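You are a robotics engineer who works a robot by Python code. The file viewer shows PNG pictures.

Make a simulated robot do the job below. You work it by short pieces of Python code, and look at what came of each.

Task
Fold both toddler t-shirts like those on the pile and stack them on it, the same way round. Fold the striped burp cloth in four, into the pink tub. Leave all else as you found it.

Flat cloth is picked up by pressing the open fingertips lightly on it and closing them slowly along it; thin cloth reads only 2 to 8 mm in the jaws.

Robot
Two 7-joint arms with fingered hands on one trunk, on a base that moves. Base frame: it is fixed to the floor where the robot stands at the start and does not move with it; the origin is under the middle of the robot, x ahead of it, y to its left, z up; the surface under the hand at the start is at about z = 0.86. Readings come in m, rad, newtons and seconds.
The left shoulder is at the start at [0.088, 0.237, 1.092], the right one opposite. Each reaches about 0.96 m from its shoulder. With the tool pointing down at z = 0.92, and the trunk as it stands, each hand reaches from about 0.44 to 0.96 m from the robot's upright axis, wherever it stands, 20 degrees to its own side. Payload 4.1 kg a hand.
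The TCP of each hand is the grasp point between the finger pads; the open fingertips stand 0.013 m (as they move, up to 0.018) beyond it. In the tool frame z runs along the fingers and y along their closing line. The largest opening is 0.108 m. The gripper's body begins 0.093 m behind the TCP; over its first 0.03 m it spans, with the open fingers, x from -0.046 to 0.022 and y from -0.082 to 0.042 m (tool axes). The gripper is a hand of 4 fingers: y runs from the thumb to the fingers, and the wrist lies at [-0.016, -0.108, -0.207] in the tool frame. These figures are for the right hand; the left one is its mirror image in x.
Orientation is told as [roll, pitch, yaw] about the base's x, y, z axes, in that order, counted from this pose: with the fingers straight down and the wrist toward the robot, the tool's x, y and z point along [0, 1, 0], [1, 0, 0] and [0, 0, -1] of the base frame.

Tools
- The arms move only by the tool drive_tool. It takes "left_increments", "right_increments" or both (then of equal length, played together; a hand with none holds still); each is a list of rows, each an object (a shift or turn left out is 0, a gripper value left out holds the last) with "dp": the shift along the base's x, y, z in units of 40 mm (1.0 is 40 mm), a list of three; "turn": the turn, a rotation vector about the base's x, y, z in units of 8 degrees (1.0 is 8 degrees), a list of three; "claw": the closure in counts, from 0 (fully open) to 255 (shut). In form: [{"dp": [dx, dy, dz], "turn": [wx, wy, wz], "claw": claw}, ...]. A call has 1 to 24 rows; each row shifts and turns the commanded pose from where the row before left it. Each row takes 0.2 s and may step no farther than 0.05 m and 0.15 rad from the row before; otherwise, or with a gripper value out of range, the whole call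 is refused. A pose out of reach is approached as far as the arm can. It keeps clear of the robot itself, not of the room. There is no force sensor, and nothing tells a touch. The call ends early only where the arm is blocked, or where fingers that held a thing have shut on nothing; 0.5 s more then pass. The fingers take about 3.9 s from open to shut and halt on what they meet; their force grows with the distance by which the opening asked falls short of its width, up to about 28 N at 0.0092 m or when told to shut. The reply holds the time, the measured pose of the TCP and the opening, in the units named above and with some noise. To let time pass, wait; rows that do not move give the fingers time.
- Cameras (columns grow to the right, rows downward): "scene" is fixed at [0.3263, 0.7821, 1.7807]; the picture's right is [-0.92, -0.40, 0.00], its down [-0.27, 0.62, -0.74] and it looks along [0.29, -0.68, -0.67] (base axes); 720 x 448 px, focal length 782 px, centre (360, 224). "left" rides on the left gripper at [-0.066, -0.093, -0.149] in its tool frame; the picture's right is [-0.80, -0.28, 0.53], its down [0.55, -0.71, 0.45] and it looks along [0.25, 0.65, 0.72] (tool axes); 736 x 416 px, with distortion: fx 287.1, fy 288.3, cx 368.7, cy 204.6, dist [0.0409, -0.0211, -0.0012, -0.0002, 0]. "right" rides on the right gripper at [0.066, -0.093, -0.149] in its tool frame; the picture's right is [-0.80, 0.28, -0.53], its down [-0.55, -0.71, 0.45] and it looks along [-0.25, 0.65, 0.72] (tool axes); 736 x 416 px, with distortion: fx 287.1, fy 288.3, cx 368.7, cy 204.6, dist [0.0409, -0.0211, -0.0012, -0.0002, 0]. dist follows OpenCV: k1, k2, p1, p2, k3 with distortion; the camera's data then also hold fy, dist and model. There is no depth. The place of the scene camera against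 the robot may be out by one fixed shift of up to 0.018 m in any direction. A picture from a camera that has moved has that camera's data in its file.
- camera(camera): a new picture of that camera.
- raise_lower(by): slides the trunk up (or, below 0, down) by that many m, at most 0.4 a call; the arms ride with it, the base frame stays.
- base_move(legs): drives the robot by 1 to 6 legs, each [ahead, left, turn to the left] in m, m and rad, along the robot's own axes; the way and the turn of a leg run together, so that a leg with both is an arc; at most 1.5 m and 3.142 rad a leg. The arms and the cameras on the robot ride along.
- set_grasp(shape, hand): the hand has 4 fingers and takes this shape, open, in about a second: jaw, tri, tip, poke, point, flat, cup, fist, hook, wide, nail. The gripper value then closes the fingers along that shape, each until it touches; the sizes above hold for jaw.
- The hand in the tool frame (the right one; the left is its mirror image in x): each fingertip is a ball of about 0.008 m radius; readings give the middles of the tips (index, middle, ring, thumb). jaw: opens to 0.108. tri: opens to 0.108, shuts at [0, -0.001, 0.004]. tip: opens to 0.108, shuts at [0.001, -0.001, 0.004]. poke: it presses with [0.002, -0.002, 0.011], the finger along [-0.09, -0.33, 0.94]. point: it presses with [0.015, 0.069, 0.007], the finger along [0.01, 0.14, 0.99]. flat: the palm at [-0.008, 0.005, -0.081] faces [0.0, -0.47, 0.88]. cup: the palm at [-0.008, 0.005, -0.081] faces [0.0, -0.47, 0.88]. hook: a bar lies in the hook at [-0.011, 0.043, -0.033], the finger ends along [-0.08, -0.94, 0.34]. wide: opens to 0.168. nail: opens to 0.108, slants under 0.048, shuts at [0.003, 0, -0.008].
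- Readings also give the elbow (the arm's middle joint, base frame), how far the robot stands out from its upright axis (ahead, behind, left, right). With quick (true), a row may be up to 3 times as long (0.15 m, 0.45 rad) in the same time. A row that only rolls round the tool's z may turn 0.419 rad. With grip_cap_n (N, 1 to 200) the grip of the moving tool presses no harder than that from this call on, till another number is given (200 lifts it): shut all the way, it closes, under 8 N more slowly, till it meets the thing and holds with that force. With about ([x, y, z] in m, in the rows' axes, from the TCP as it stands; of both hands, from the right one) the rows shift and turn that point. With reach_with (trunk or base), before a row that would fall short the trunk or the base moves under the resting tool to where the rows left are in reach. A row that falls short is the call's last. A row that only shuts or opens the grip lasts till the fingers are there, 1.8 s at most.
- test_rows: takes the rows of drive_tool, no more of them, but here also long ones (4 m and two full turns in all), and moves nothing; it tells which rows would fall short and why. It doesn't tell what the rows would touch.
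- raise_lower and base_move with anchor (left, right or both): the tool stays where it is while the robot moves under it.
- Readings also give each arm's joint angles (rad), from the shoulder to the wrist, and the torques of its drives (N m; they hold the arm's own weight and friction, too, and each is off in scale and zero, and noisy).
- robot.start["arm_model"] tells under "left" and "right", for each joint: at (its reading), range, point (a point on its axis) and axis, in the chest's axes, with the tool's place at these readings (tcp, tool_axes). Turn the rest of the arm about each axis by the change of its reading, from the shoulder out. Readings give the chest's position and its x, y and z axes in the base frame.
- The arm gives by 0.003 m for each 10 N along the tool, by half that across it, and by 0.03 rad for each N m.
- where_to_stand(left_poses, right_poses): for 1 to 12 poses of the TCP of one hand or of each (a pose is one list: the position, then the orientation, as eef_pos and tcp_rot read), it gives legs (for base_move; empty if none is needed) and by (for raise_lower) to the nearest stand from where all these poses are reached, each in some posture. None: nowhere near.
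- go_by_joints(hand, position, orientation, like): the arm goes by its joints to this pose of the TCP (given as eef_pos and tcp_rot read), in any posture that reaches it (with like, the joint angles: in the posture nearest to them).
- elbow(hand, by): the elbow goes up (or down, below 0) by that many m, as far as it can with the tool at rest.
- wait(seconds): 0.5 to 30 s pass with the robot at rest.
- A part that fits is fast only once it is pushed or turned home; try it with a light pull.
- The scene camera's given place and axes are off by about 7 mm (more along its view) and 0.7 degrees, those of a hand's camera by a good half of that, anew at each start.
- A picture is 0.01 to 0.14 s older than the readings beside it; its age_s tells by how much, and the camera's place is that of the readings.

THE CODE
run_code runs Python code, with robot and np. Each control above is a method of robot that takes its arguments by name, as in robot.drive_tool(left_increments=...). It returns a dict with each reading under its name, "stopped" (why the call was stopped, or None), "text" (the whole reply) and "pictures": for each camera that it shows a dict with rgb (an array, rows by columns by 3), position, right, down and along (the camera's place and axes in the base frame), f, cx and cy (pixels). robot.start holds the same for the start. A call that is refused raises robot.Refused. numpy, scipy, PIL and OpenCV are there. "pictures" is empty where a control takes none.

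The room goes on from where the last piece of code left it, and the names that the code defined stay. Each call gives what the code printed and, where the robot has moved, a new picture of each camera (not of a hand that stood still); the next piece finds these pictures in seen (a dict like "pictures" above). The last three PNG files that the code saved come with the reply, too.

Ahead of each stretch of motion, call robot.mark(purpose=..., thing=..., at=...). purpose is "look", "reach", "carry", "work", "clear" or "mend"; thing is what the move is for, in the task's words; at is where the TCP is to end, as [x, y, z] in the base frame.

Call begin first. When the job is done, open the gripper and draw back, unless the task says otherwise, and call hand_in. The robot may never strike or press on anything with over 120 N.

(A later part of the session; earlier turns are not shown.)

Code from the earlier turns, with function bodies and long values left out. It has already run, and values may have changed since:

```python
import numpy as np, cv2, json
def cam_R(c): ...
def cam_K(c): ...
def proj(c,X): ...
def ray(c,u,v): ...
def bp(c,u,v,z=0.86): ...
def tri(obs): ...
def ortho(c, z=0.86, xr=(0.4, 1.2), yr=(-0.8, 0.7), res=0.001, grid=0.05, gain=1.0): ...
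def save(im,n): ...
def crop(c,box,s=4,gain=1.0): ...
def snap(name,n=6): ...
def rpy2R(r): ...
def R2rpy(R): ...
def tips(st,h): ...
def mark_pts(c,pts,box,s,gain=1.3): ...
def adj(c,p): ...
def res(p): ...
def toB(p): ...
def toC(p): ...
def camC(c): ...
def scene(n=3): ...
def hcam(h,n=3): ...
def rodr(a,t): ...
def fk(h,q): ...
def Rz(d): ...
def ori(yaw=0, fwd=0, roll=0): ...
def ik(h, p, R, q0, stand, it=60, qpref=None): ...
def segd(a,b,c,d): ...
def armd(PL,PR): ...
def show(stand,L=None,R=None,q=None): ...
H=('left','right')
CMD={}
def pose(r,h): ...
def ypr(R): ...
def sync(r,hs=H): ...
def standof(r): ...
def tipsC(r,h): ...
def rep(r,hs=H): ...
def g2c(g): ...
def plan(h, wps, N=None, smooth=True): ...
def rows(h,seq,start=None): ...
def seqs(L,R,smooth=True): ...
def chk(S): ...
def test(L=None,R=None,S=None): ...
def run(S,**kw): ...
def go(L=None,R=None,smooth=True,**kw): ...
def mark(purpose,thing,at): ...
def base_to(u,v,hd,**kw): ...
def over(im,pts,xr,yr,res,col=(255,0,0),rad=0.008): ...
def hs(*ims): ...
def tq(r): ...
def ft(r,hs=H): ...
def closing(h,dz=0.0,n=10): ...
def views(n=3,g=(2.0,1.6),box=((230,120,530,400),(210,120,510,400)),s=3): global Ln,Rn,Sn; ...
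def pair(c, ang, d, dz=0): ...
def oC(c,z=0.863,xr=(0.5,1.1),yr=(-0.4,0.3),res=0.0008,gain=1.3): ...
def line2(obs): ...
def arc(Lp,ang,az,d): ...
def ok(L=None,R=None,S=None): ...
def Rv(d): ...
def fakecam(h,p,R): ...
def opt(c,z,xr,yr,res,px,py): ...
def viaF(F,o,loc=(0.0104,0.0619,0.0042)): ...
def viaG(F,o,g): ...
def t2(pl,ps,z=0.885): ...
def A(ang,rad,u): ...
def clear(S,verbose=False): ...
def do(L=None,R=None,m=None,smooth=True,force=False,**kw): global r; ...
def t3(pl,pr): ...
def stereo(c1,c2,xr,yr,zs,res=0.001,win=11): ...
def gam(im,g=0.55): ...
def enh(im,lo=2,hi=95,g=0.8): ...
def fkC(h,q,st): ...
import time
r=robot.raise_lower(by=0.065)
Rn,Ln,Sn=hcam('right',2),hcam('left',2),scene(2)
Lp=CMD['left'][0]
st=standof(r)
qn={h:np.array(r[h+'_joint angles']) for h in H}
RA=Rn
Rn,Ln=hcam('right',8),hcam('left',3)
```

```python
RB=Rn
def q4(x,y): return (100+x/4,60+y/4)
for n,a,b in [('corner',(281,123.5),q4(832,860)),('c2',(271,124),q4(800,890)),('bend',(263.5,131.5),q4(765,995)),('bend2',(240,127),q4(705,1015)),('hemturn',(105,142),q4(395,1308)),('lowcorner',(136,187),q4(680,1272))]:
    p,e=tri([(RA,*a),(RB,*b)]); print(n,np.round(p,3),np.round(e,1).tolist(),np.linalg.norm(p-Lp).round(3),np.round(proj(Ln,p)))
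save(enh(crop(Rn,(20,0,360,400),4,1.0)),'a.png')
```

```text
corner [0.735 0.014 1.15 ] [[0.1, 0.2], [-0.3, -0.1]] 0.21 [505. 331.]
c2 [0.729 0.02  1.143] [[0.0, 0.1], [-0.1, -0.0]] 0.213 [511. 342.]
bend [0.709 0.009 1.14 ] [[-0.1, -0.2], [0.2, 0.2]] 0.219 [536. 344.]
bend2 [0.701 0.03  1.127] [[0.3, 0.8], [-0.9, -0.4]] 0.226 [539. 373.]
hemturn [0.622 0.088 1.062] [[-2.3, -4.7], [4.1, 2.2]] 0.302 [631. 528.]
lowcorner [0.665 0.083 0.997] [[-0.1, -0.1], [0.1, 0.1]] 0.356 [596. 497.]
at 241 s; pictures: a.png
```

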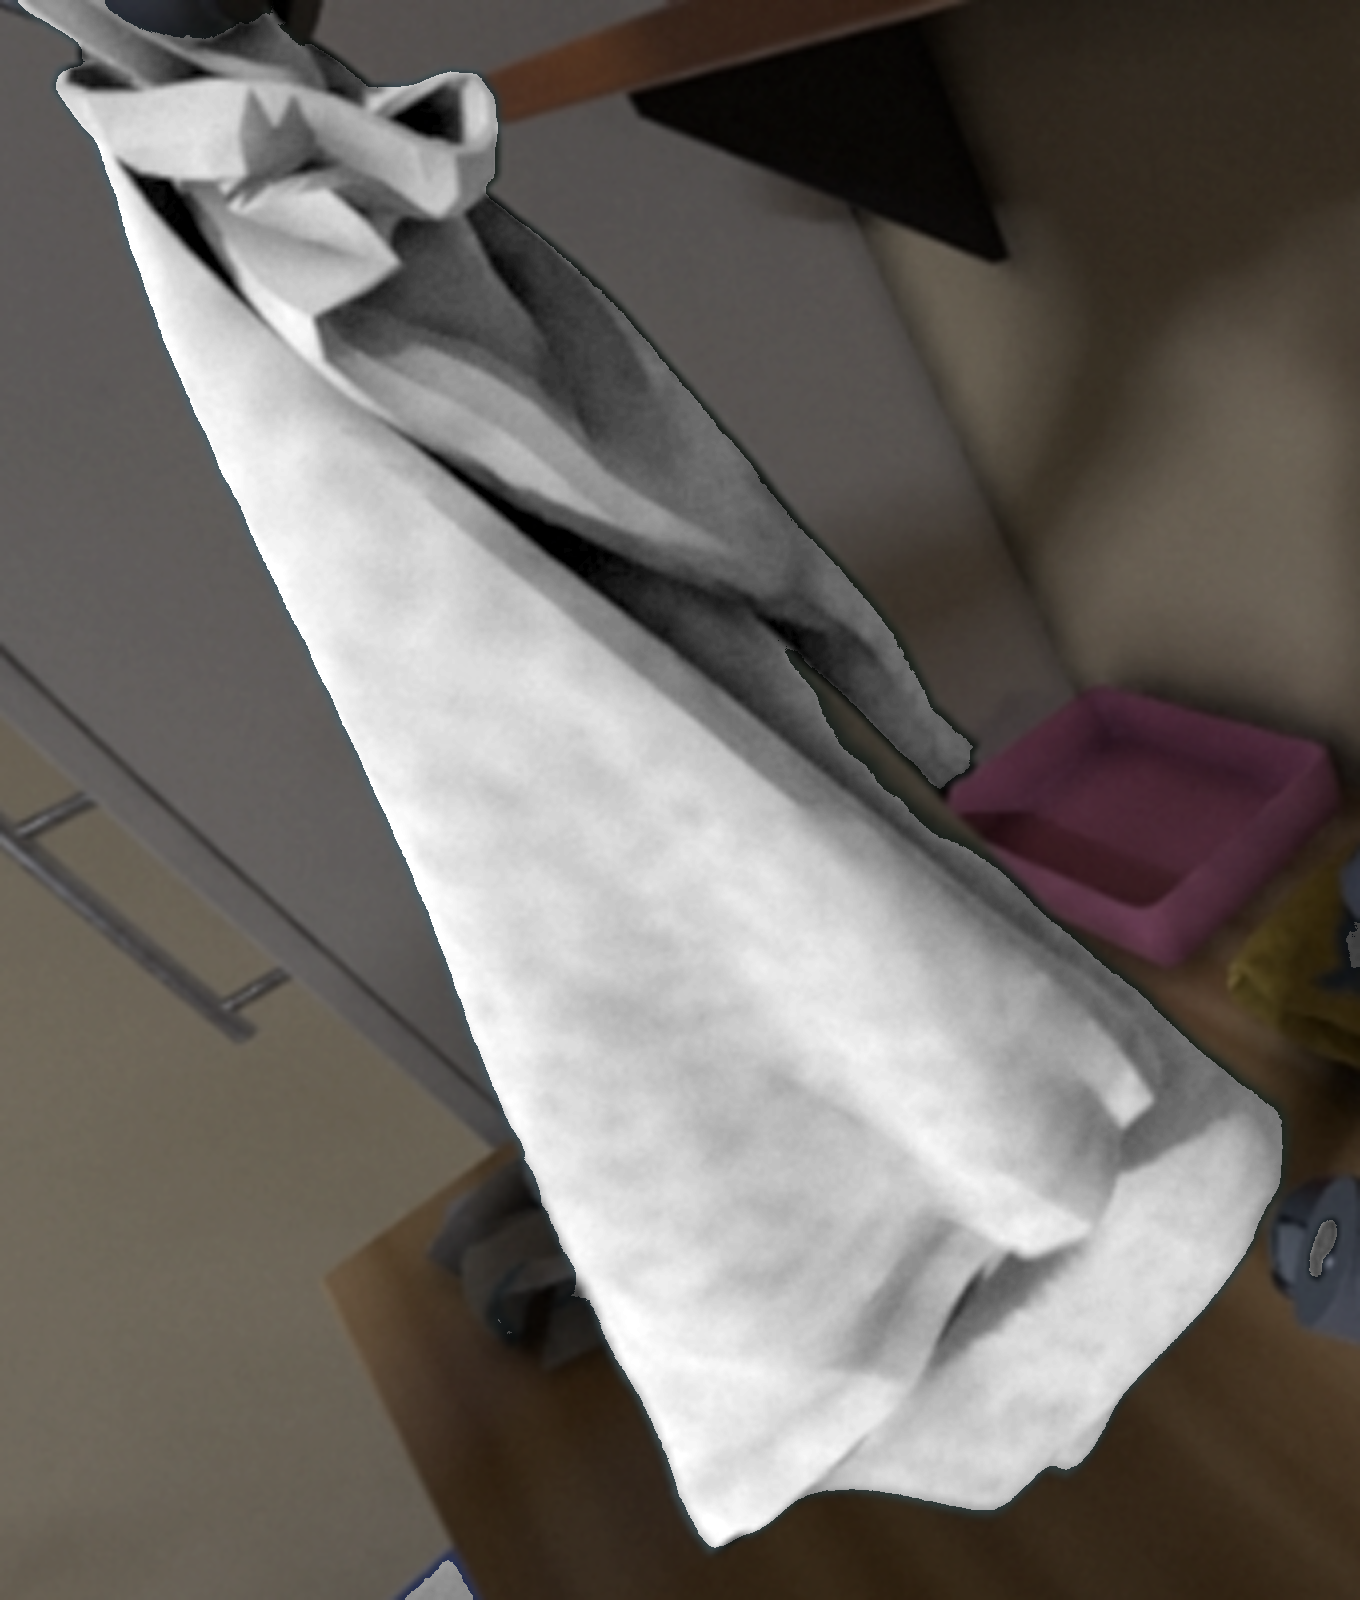

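```python
do(L=[(12,(0.745,0.075,1.35),(-88,20,0),None)],m=('carry','teal t-shirt'))
time.sleep(2.4)
Rn,Ln=hcam('right',2),hcam('left',2)
save(gam(crop(Rn,(100,60,500,416),4,1.8),0.7),'a.png')
save(gam(crop(Ln,(300,180,736,416),3,1.3),0.7),'c.png')
```

```text
t 245.6 stopped: None stand [ 0.049 -0.002  0.144  1.256]
  left [0.7442 0.0752 1.3514] [-88.1  20.2  -0.1] d [-0.8  0.2  1.4] gap 0.0 tipz [1.3418 1.3425 1.344  1.3444] q [ 1.44  0.65 -0.32  1.3   1.85 -1.61 -0.48] elb [0.51 0.36 1.29]
at 247 s; pictures: scene, left, a.png, c.png
```

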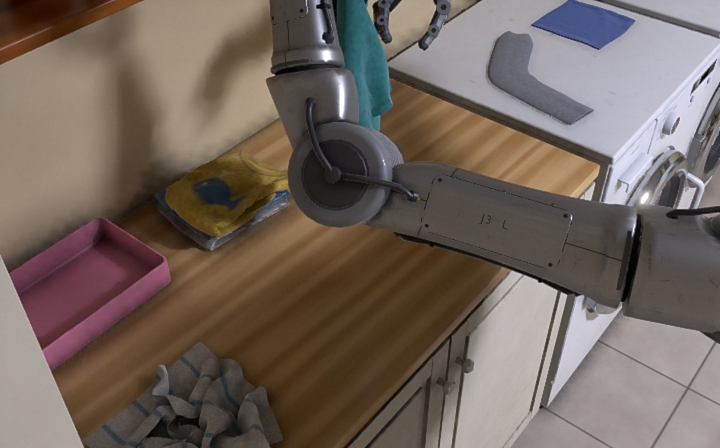

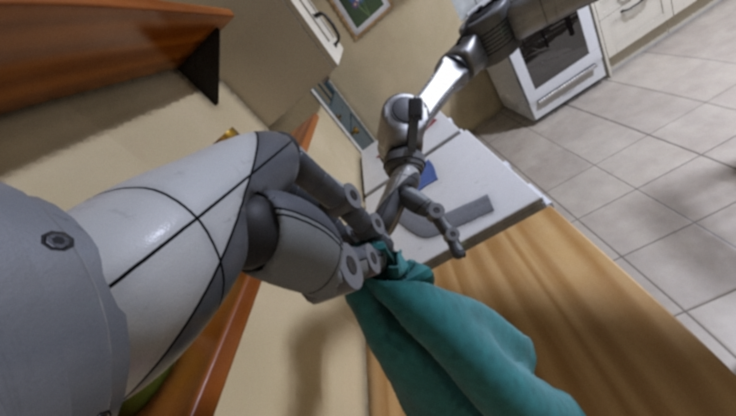

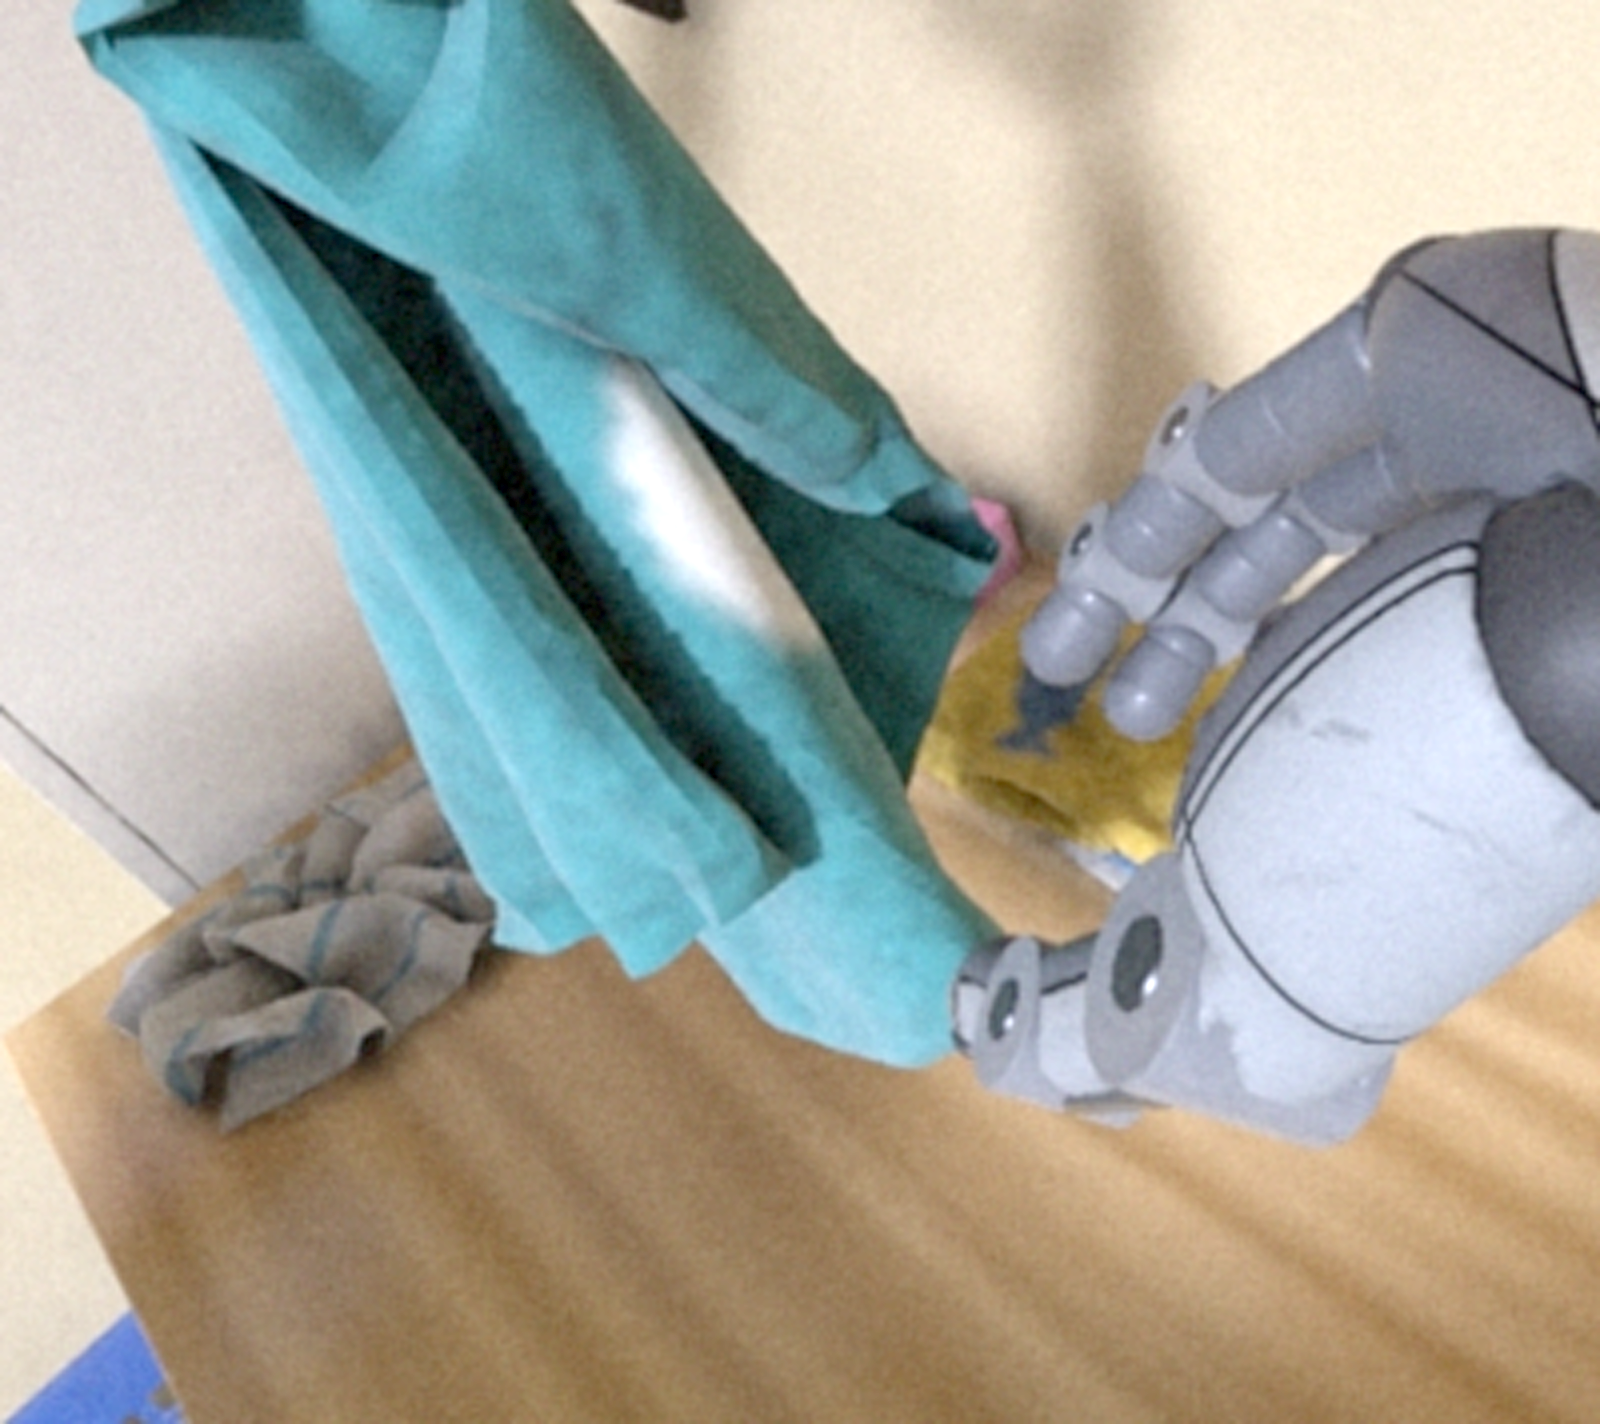

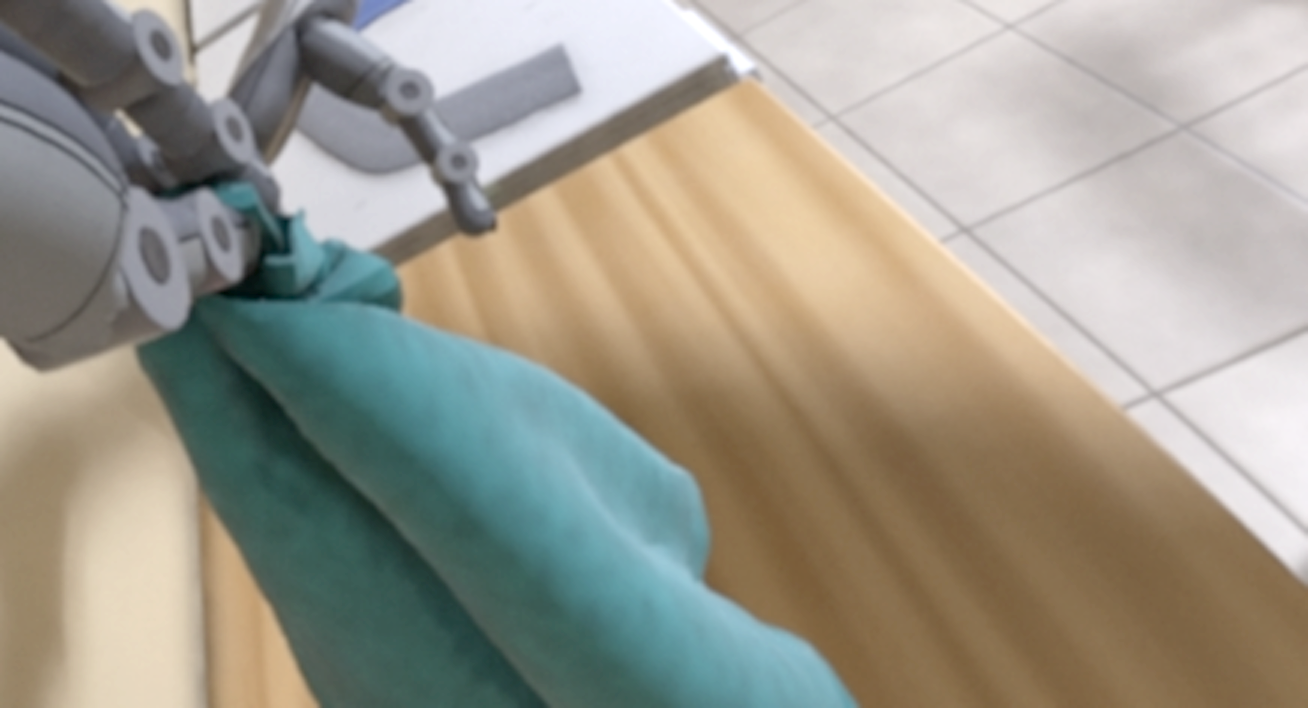

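```python
time.sleep(1.5)
Rn,Ln,Sn=hcam('right',6),hcam('left',4),scene(4)
Lp2=pose(r,'left')[0]
for n,p in [('corner',(0.735,0.014,1.15)),('c2',(0.729,0.02,1.143)),('bend',(0.709,0.009,1.14)),('bend2',(0.701,0.03,1.127))]:
    p2=Lp2+Rz(-53)@(np.array(p)-Lp); print(n,np.round(p2,3),np.round(proj(Rn,p2)),np.round(proj(Ln,p2)),np.round(proj(Sn,p2)))
save(hs(enh(crop(Rn,(200,190,360,340),6,1.0)),enh(crop(Sn,(320,0,460,150),6,1.0))),'a.png')
```

```text
corner [0.715 0.021 1.151] [283. 288.] [501. 323.] [391.  87.]
c2 [0.716 0.03  1.144] [281. 288.] [506. 334.] [387.  93.]
bend [0.695 0.039 1.141] [256. 305.] [531. 335.] [394. 102.]
bend2 [0.707 0.058 1.128] [262. 293.] [534. 364.] [379. 112.]
at 247 s; pictures: a.png
```

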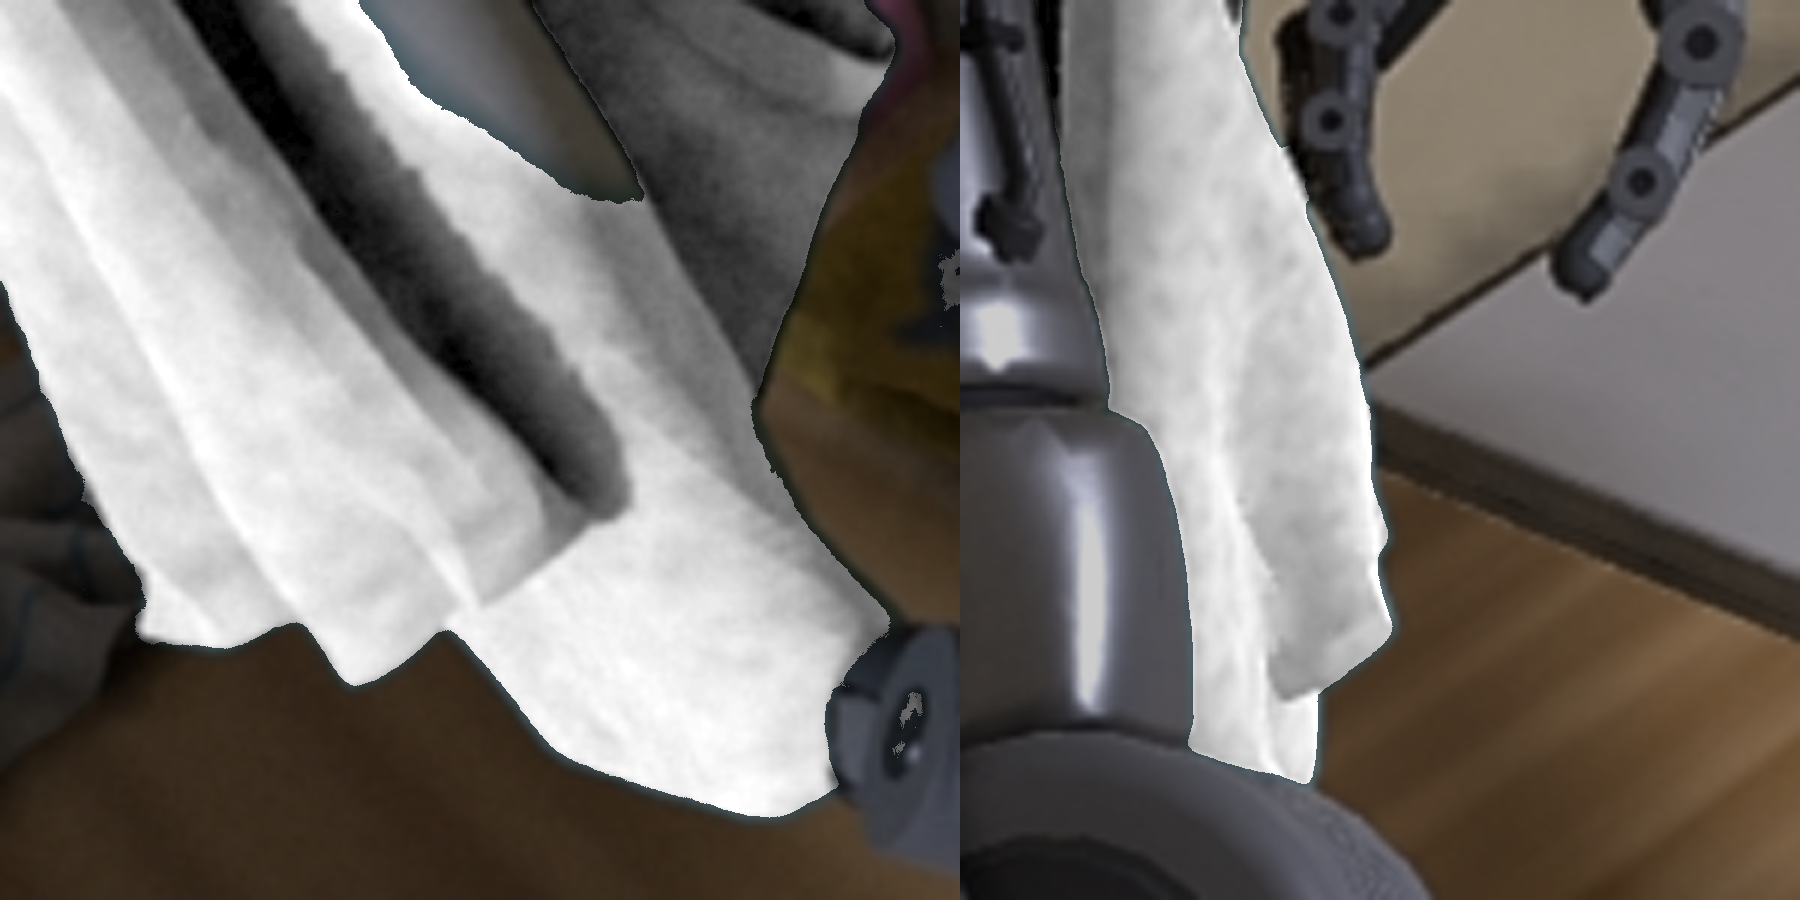

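```python
do(R=[(4,(0.733,-0.008,1.184),(21,5,48),0.05),(8,(0.718,0.034,1.168),(21,5,48),None)],m=('reach','teal t-shirt'))
Rn,Ln,Sn=hcam('right',4),hcam('left',2),scene(2)
save(hs(gam(crop(Rn,(260,150,460,350),4,1.8),0.7),gam(crop(Sn,(300,0,500,200),4,1.3),0.7)),'a.png')
```

```text
t 249.0 stopped: None stand [ 0.049 -0.002  0.144  1.256]
  right [0.718  0.0346 1.1683] [20.7  4.9 48.3] d [-0.   0.6  0.3] gap 0.0494 tipz [1.167  1.1522 1.142  1.1531] q [ 1.41  0.92 -1.33  1.53 -1.07  0.45 -2.65] elb [ 0.47 -0.44  1.29]
at 249 s; pictures: scene, right, a.png
```

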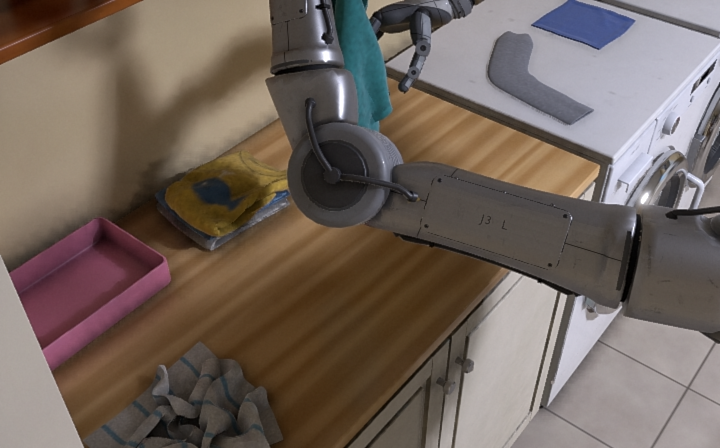

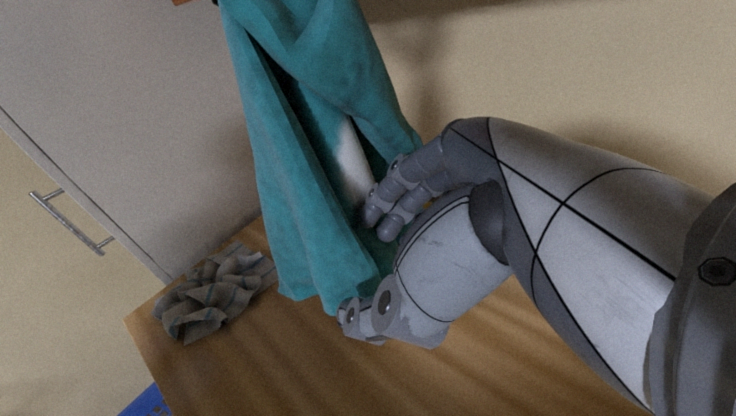

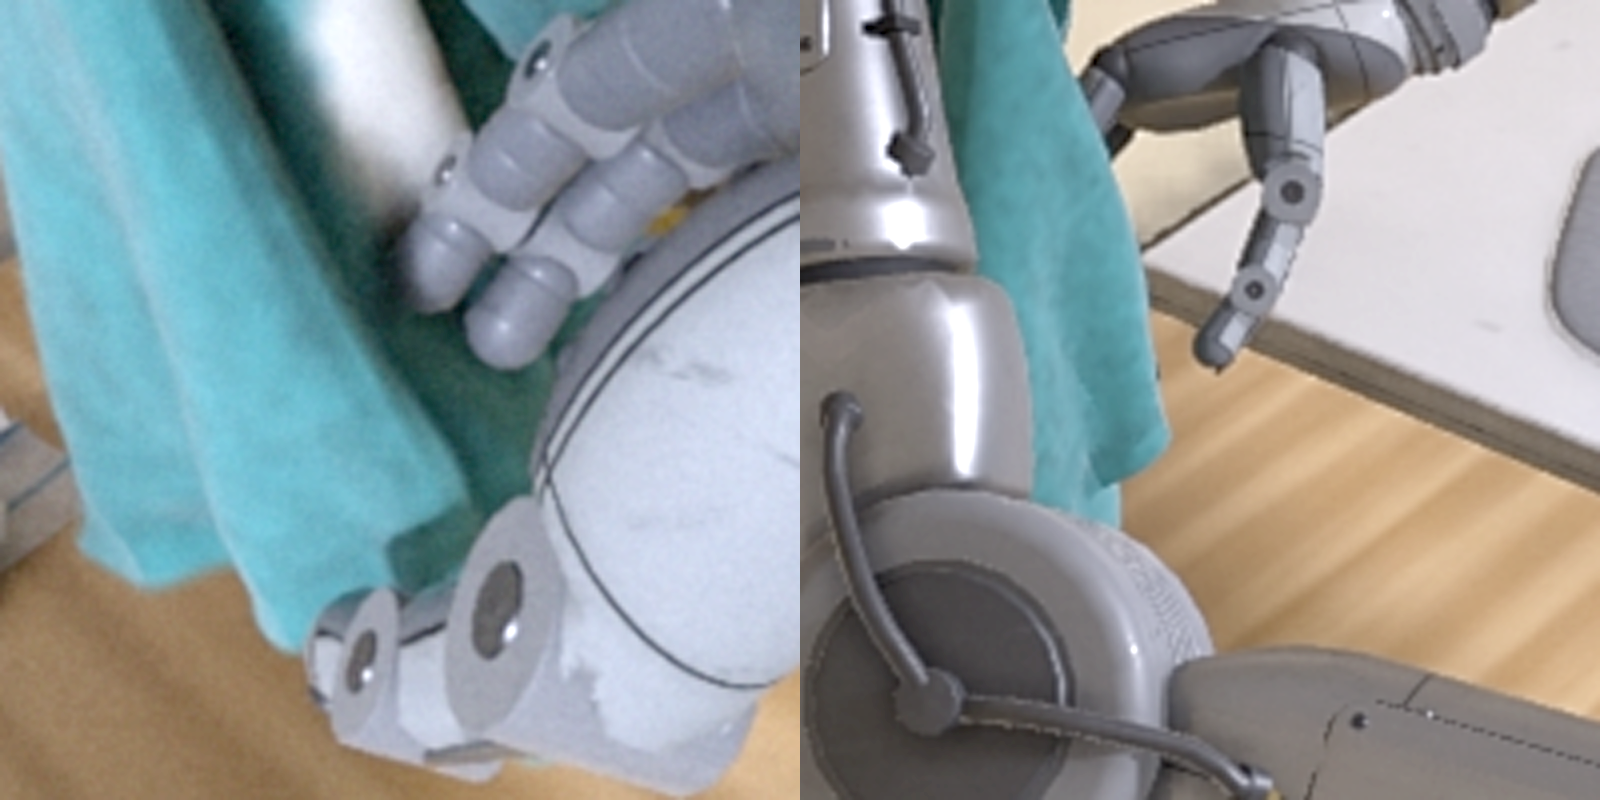

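```python
RC=Rn
Rt=CMD['right'][1]; Pt=pose(r,'right')[0]
for n,a,b in [('ridge',(280,291),(356.5,286)),('corner',(298,277),(377,275)),('bend',(259,304),(333,313))]:
    p,e=tri([(RB,*a),(RC,*b)]); print(n,np.round(p,3),np.round(e,1).tolist(),'tool',np.round(Rt.T@(p-Pt),3))
print(np.round(proj(Sn,tipsC(r,'right')),1)); print(np.round(tipsC(r,'right'),3))
```

```text
ridge [0.726 0.072 1.103] [[0.2, -3.9], [0.1, 4.7]] tool [-0.028  0.015  0.068]
corner [0.745 0.063 1.106] [[0.1, -1.6], [0.0, 2.0]] tool [-0.037  0.03   0.056]
bend [0.702 0.078 1.1  ] [[-0.3, 1.0], [0.2, -1.1]] tool [-0.019 -0.006  0.08 ]
[[361.3  75.3]
 [363.5  79.7]
 [365.4  79.8]
 [404.8  87.8]]
[[0.745 0.054 1.175]
 [0.75  0.043 1.16 ]
 [0.757 0.029 1.15 ]
 [0.687 0.023 1.161]]
at 249 s; pictures: none, as the robot has not moved
```

```python
p,e=tri([(Sn,392,109.5),(RC,333,313)]); print(np.round(p,3),np.round(e,1).tolist(),'tool',np.round(Rt.T@(p-Pt),3))
p,e=tri([(Sn,392,104.5),(RB,259,304)]); print(np.round(p,3),np.round(e,1).tolist())
for px in [(356.5,286),(377,275)]:
    d=ray(RC,*px)
    for t in np.arange(0.18,0.28,0.01):
        p=RC['position']+t*d; print(px,np.round(p,3),np.linalg.norm(p-Lp2).round(3),'tool',np.round(Rt.T@(p-Pt),3),np.round(proj(Sn,p)))
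save(hs(enh(crop(Rn,(290,190,420,330),7,1.0)),enh(crop(Sn,(340,0,470,140),7,1.0))),'a.png')
```

```text
[0.69  0.052 1.138] [[-0.6, -0.3], [-0.4, 1.6]] tool [-0.004 -0.023  0.039]
[0.697 0.041 1.137] [[-0.1, -0.1], [-0.1, 0.4]]
(356.5, 286) [0.703 0.03  1.169] 0.192 tool [ 0.002 -0.015 -0.   ] [394.  82.]
(356.5, 286) [0.706 0.036 1.161] 0.198 tool [-0.001 -0.011  0.008] [390.  87.]
(356.5, 286) [0.709 0.041 1.153] 0.204 tool [-0.005 -0.007  0.016] [385.  92.]
(356.5, 286) [0.713 0.046 1.145] 0.21 tool [-0.008 -0.003  0.025] [381.  98.]
(356.5, 286) [0.716 0.052 1.138] 0.217 tool [-0.012  0.001  0.033] [377. 103.]
(356.5, 286) [0.719 0.057 1.13 ] 0.224 tool [-0.015  0.006  0.041] [373. 108.]
(356.5, 286) [0.722 0.062 1.122] 0.231 tool [-0.019  0.01   0.05 ] [370. 113.]
(356.5, 286) [0.726 0.068 1.114] 0.238 tool [-0.022  0.014  0.058] [366. 119.]
(356.5, 286) [0.729 0.073 1.106] 0.245 tool [-0.026  0.018  0.066] [362. 124.]
(356.5, 286) [0.732 0.078 1.099] 0.253 tool [-0.029  0.023  0.075] [358. 129.]
(356.5, 286) [0.735 0.084 1.091] 0.261 tool [-0.033  0.027  0.083] [354. 134.]
(377, 275) [0.715 0.024 1.17 ] 0.191 tool [-0.005 -0.007 -0.008] [390.  76.]
(377, 275) [0.719 0.028 1.162] 0.197 tool [-0.009 -0.002 -0.001] [386.  81.]
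(377, 275) [0.723 0.033 1.154] 0.202 tool [-0.012  0.003  0.007] [381.  86.]
(377, 275) [0.727 0.038 1.147] 0.209 tool [-0.016  0.008  0.015] [377.  91.]
(377, 275) [0.731 0.043 1.139] 0.215 tool [-0.02   0.012  0.023] [373.  96.]
(377, 275) [0.735 0.048 1.131] 0.222 tool [-0.024  0.017  0.031] [369. 101.]
(377, 275) [0.738 0.053 1.123] 0.229 tool [-0.028  0.022  0.039] [365. 106.]
(377, 275) [0.742 0.058 1.116] 0.236 tool [-0.032  0.026  0.047] [361. 111.]
(377, 275) [0.746 0.063 1.108] 0.244 tool [-0.036  0.031  0.055] [357. 116.]
(377, 275) [0.75  0.068 1.1  ] 0.251 tool [-0.04   0.036  0.063] [353. 121.]
(377, 275) [0.754 0.073 1.092] 0.259 tool [-0.044  0.041  0.071] [349. 125.]
at 249 s; pictures: a.png
```

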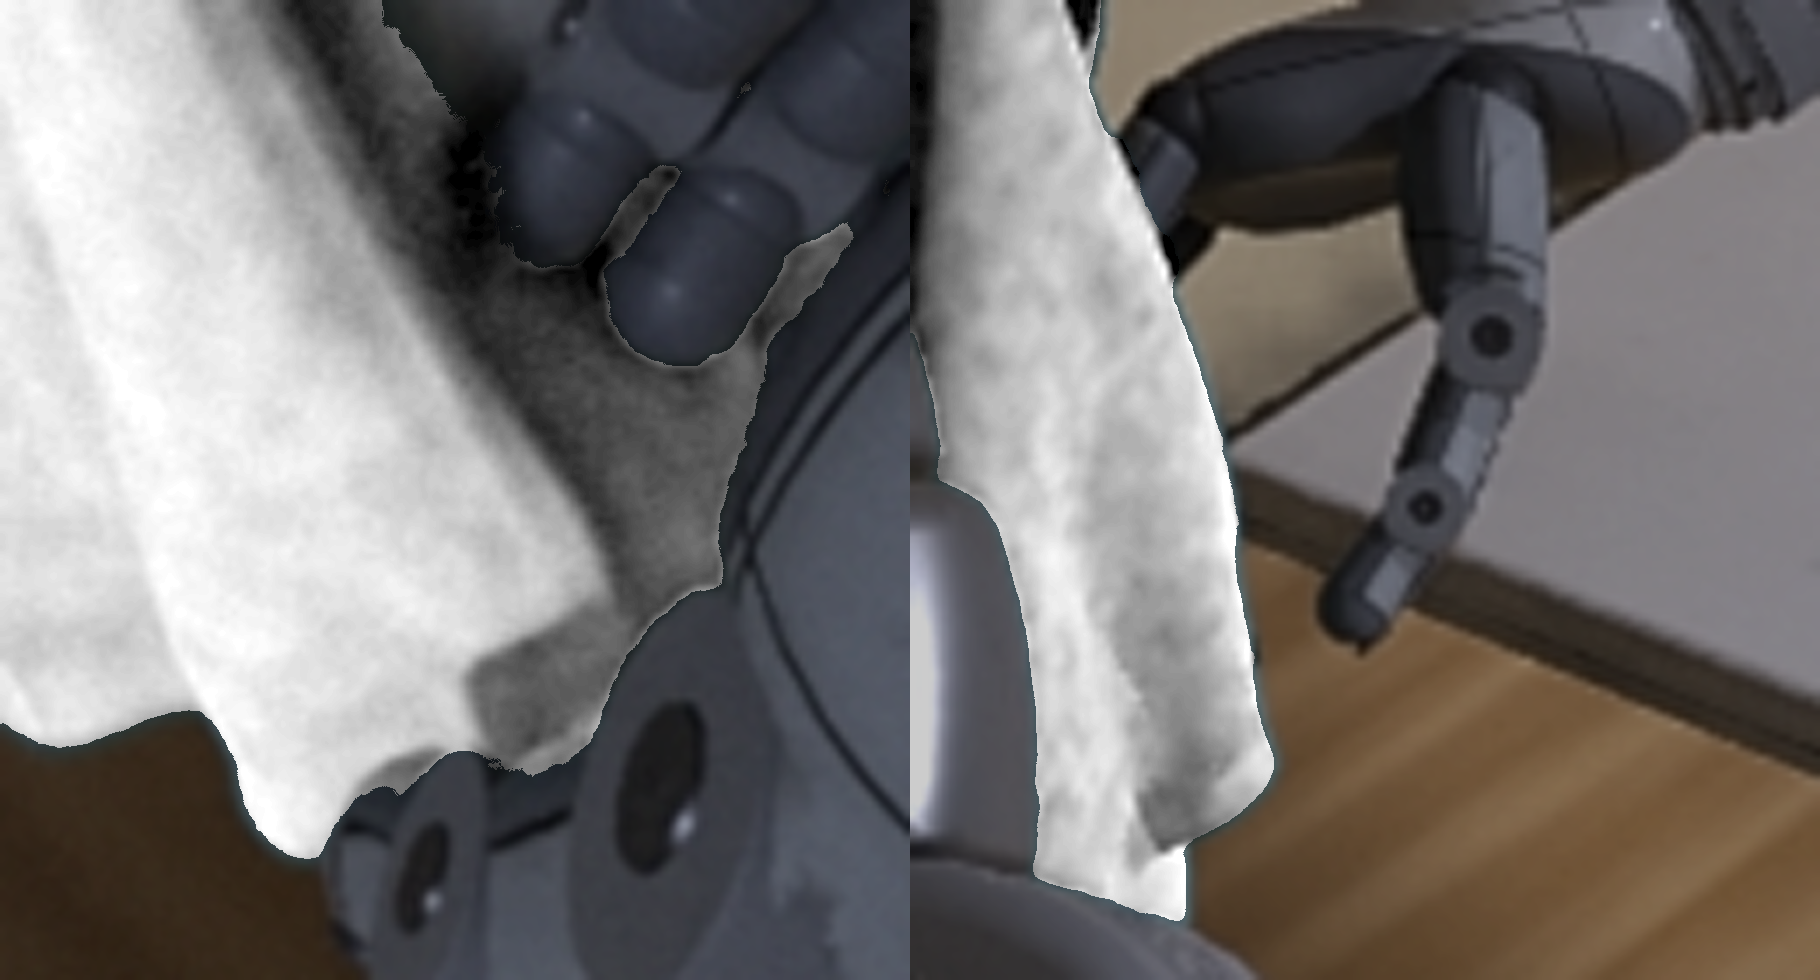

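```python
do(R=[(3,(0.704,0.047,1.168),None,0.048),(10,(0.709,0.05,1.168),None,0.012),(12,None,None,0.0),(15,None,None,None)],m=('reach','teal t-shirt'))
Rn,Ln,Sn=hcam('right',4),hcam('left',2),scene(2)
save(hs(gam(crop(Rn,(260,150,460,350),4,1.8),0.7),gam(crop(Sn,(300,0,500,200),4,1.3),0.7)),'a.png')
```

```text
t 256.1 stopped: None stand [ 0.049 -0.002  0.144  1.256]
  right [0.7089 0.0507 1.1681] [20.7  4.8 48.3] d [-0.1  0.7  0.1] gap 0.0034 tipz [1.1603 1.152  1.1399 1.1617] q [ 1.44  0.91 -1.37  1.55 -1.11  0.42 -2.58] elb [ 0.47 -0.43  1.3 ]
at 256 s; pictures: scene, right, a.png
```

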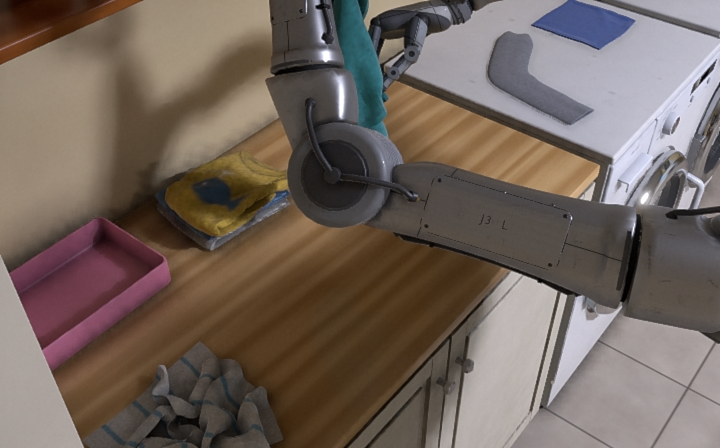

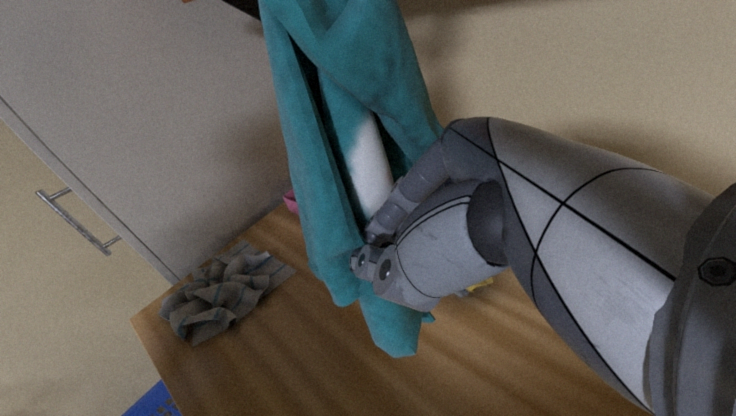

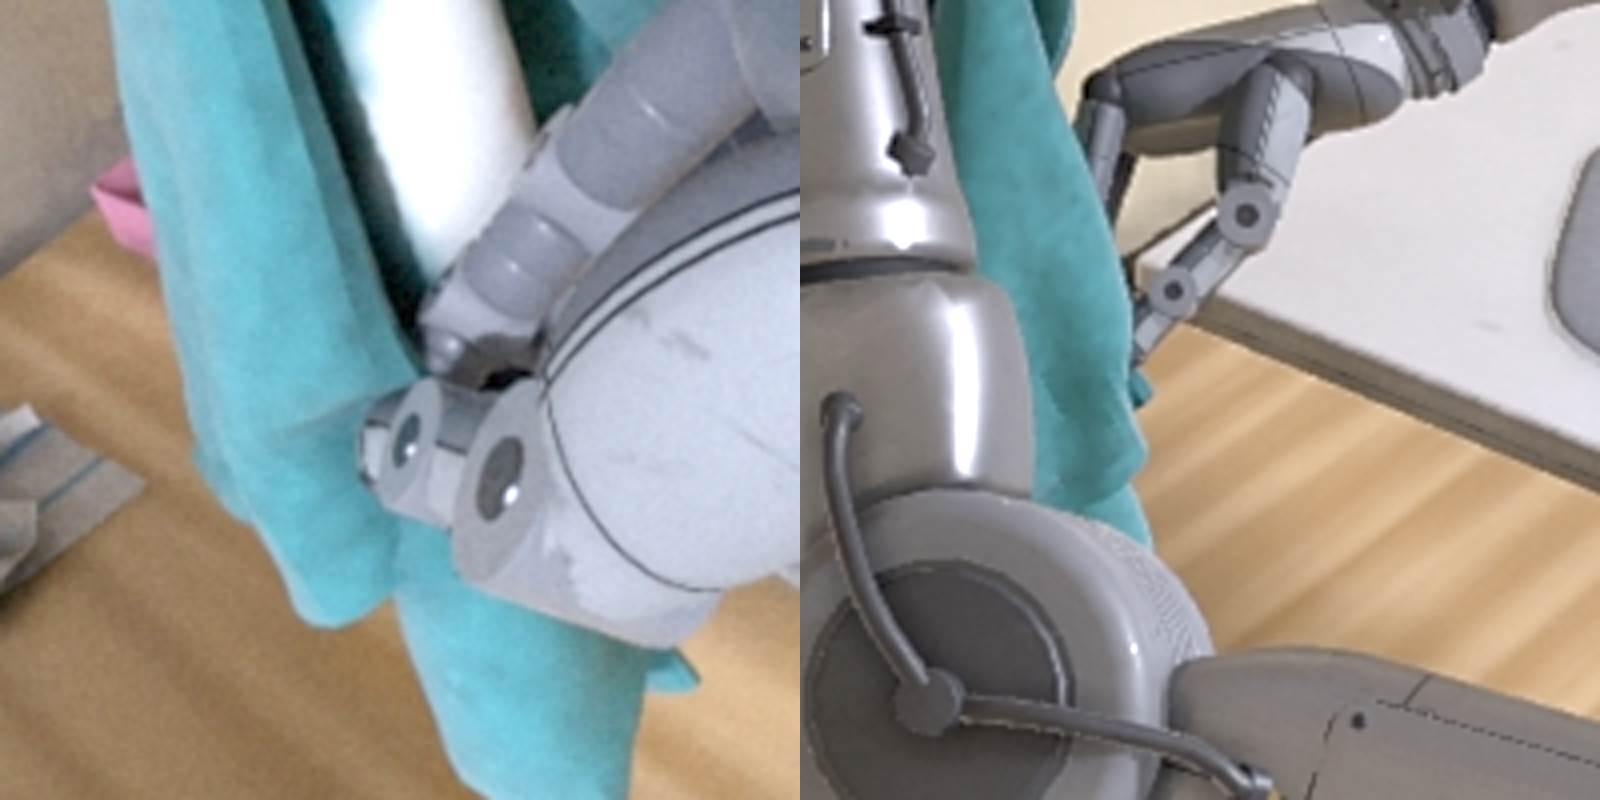

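```python
Lw=[];Rw=[]
for k,(ang,lp,ly,ro) in enumerate([(30,(0.74,0.078,1.35),-72,42),(60,(0.73,0.082,1.345),-55,30),(86,(0.72,0.085,1.34),-38,15)]):
    lp=np.array(lp); rp=arc(lp,ang,-105+5*k,0.183)
    Lw.append((5*(k+1),lp,(ly,20,0),None)); Rw.append((5*(k+1),rp,(20-3*k,8+4*k,ro),None))
print([np.round(w[1],3) for w in Rw])
do(L=Lw,R=Rw,m=('work','teal t-shirt'))
time.sleep(1.5)
Rn,Ln,Sn=hcam('right',3),hcam('left',2),scene(2)
save(gam(np.vstack([crop(Ln,(0,0,736,416),2,1.3),crop(Rn,(0,0,736,416),2,1.8)]),0.7),'h.png')
```

```text
[array([ 0.716, -0.01 ,  1.192]), array([ 0.702, -0.074,  1.254]), array([ 0.704, -0.097,  1.327])]
t 259.8 stopped: None stand [ 0.049 -0.002  0.144  1.259]
  left [0.7196 0.0861 1.3423] [-37.8  20.2  -0.4] d [-0.4  1.1  2.3] gap 0.0 tipz [1.3328 1.3327 1.3347 1.3358] q [ 1.3   0.83 -0.5   1.98  1.16 -1.42  0.61] elb [0.47 0.43 1.27]
  right [ 0.7032 -0.0966  1.3277] [13.9 16.1 15.2] d [-0.9  0.3  0.5] gap 0.0034 tipz [1.3198 1.3155 1.3133 1.3195] q [ 1.96  1.24 -1.51  1.72 -1.52  0.8  -2.28] elb [ 0.38 -0.48  1.47]
at 261 s; pictures: scene, right, left, h.png
```

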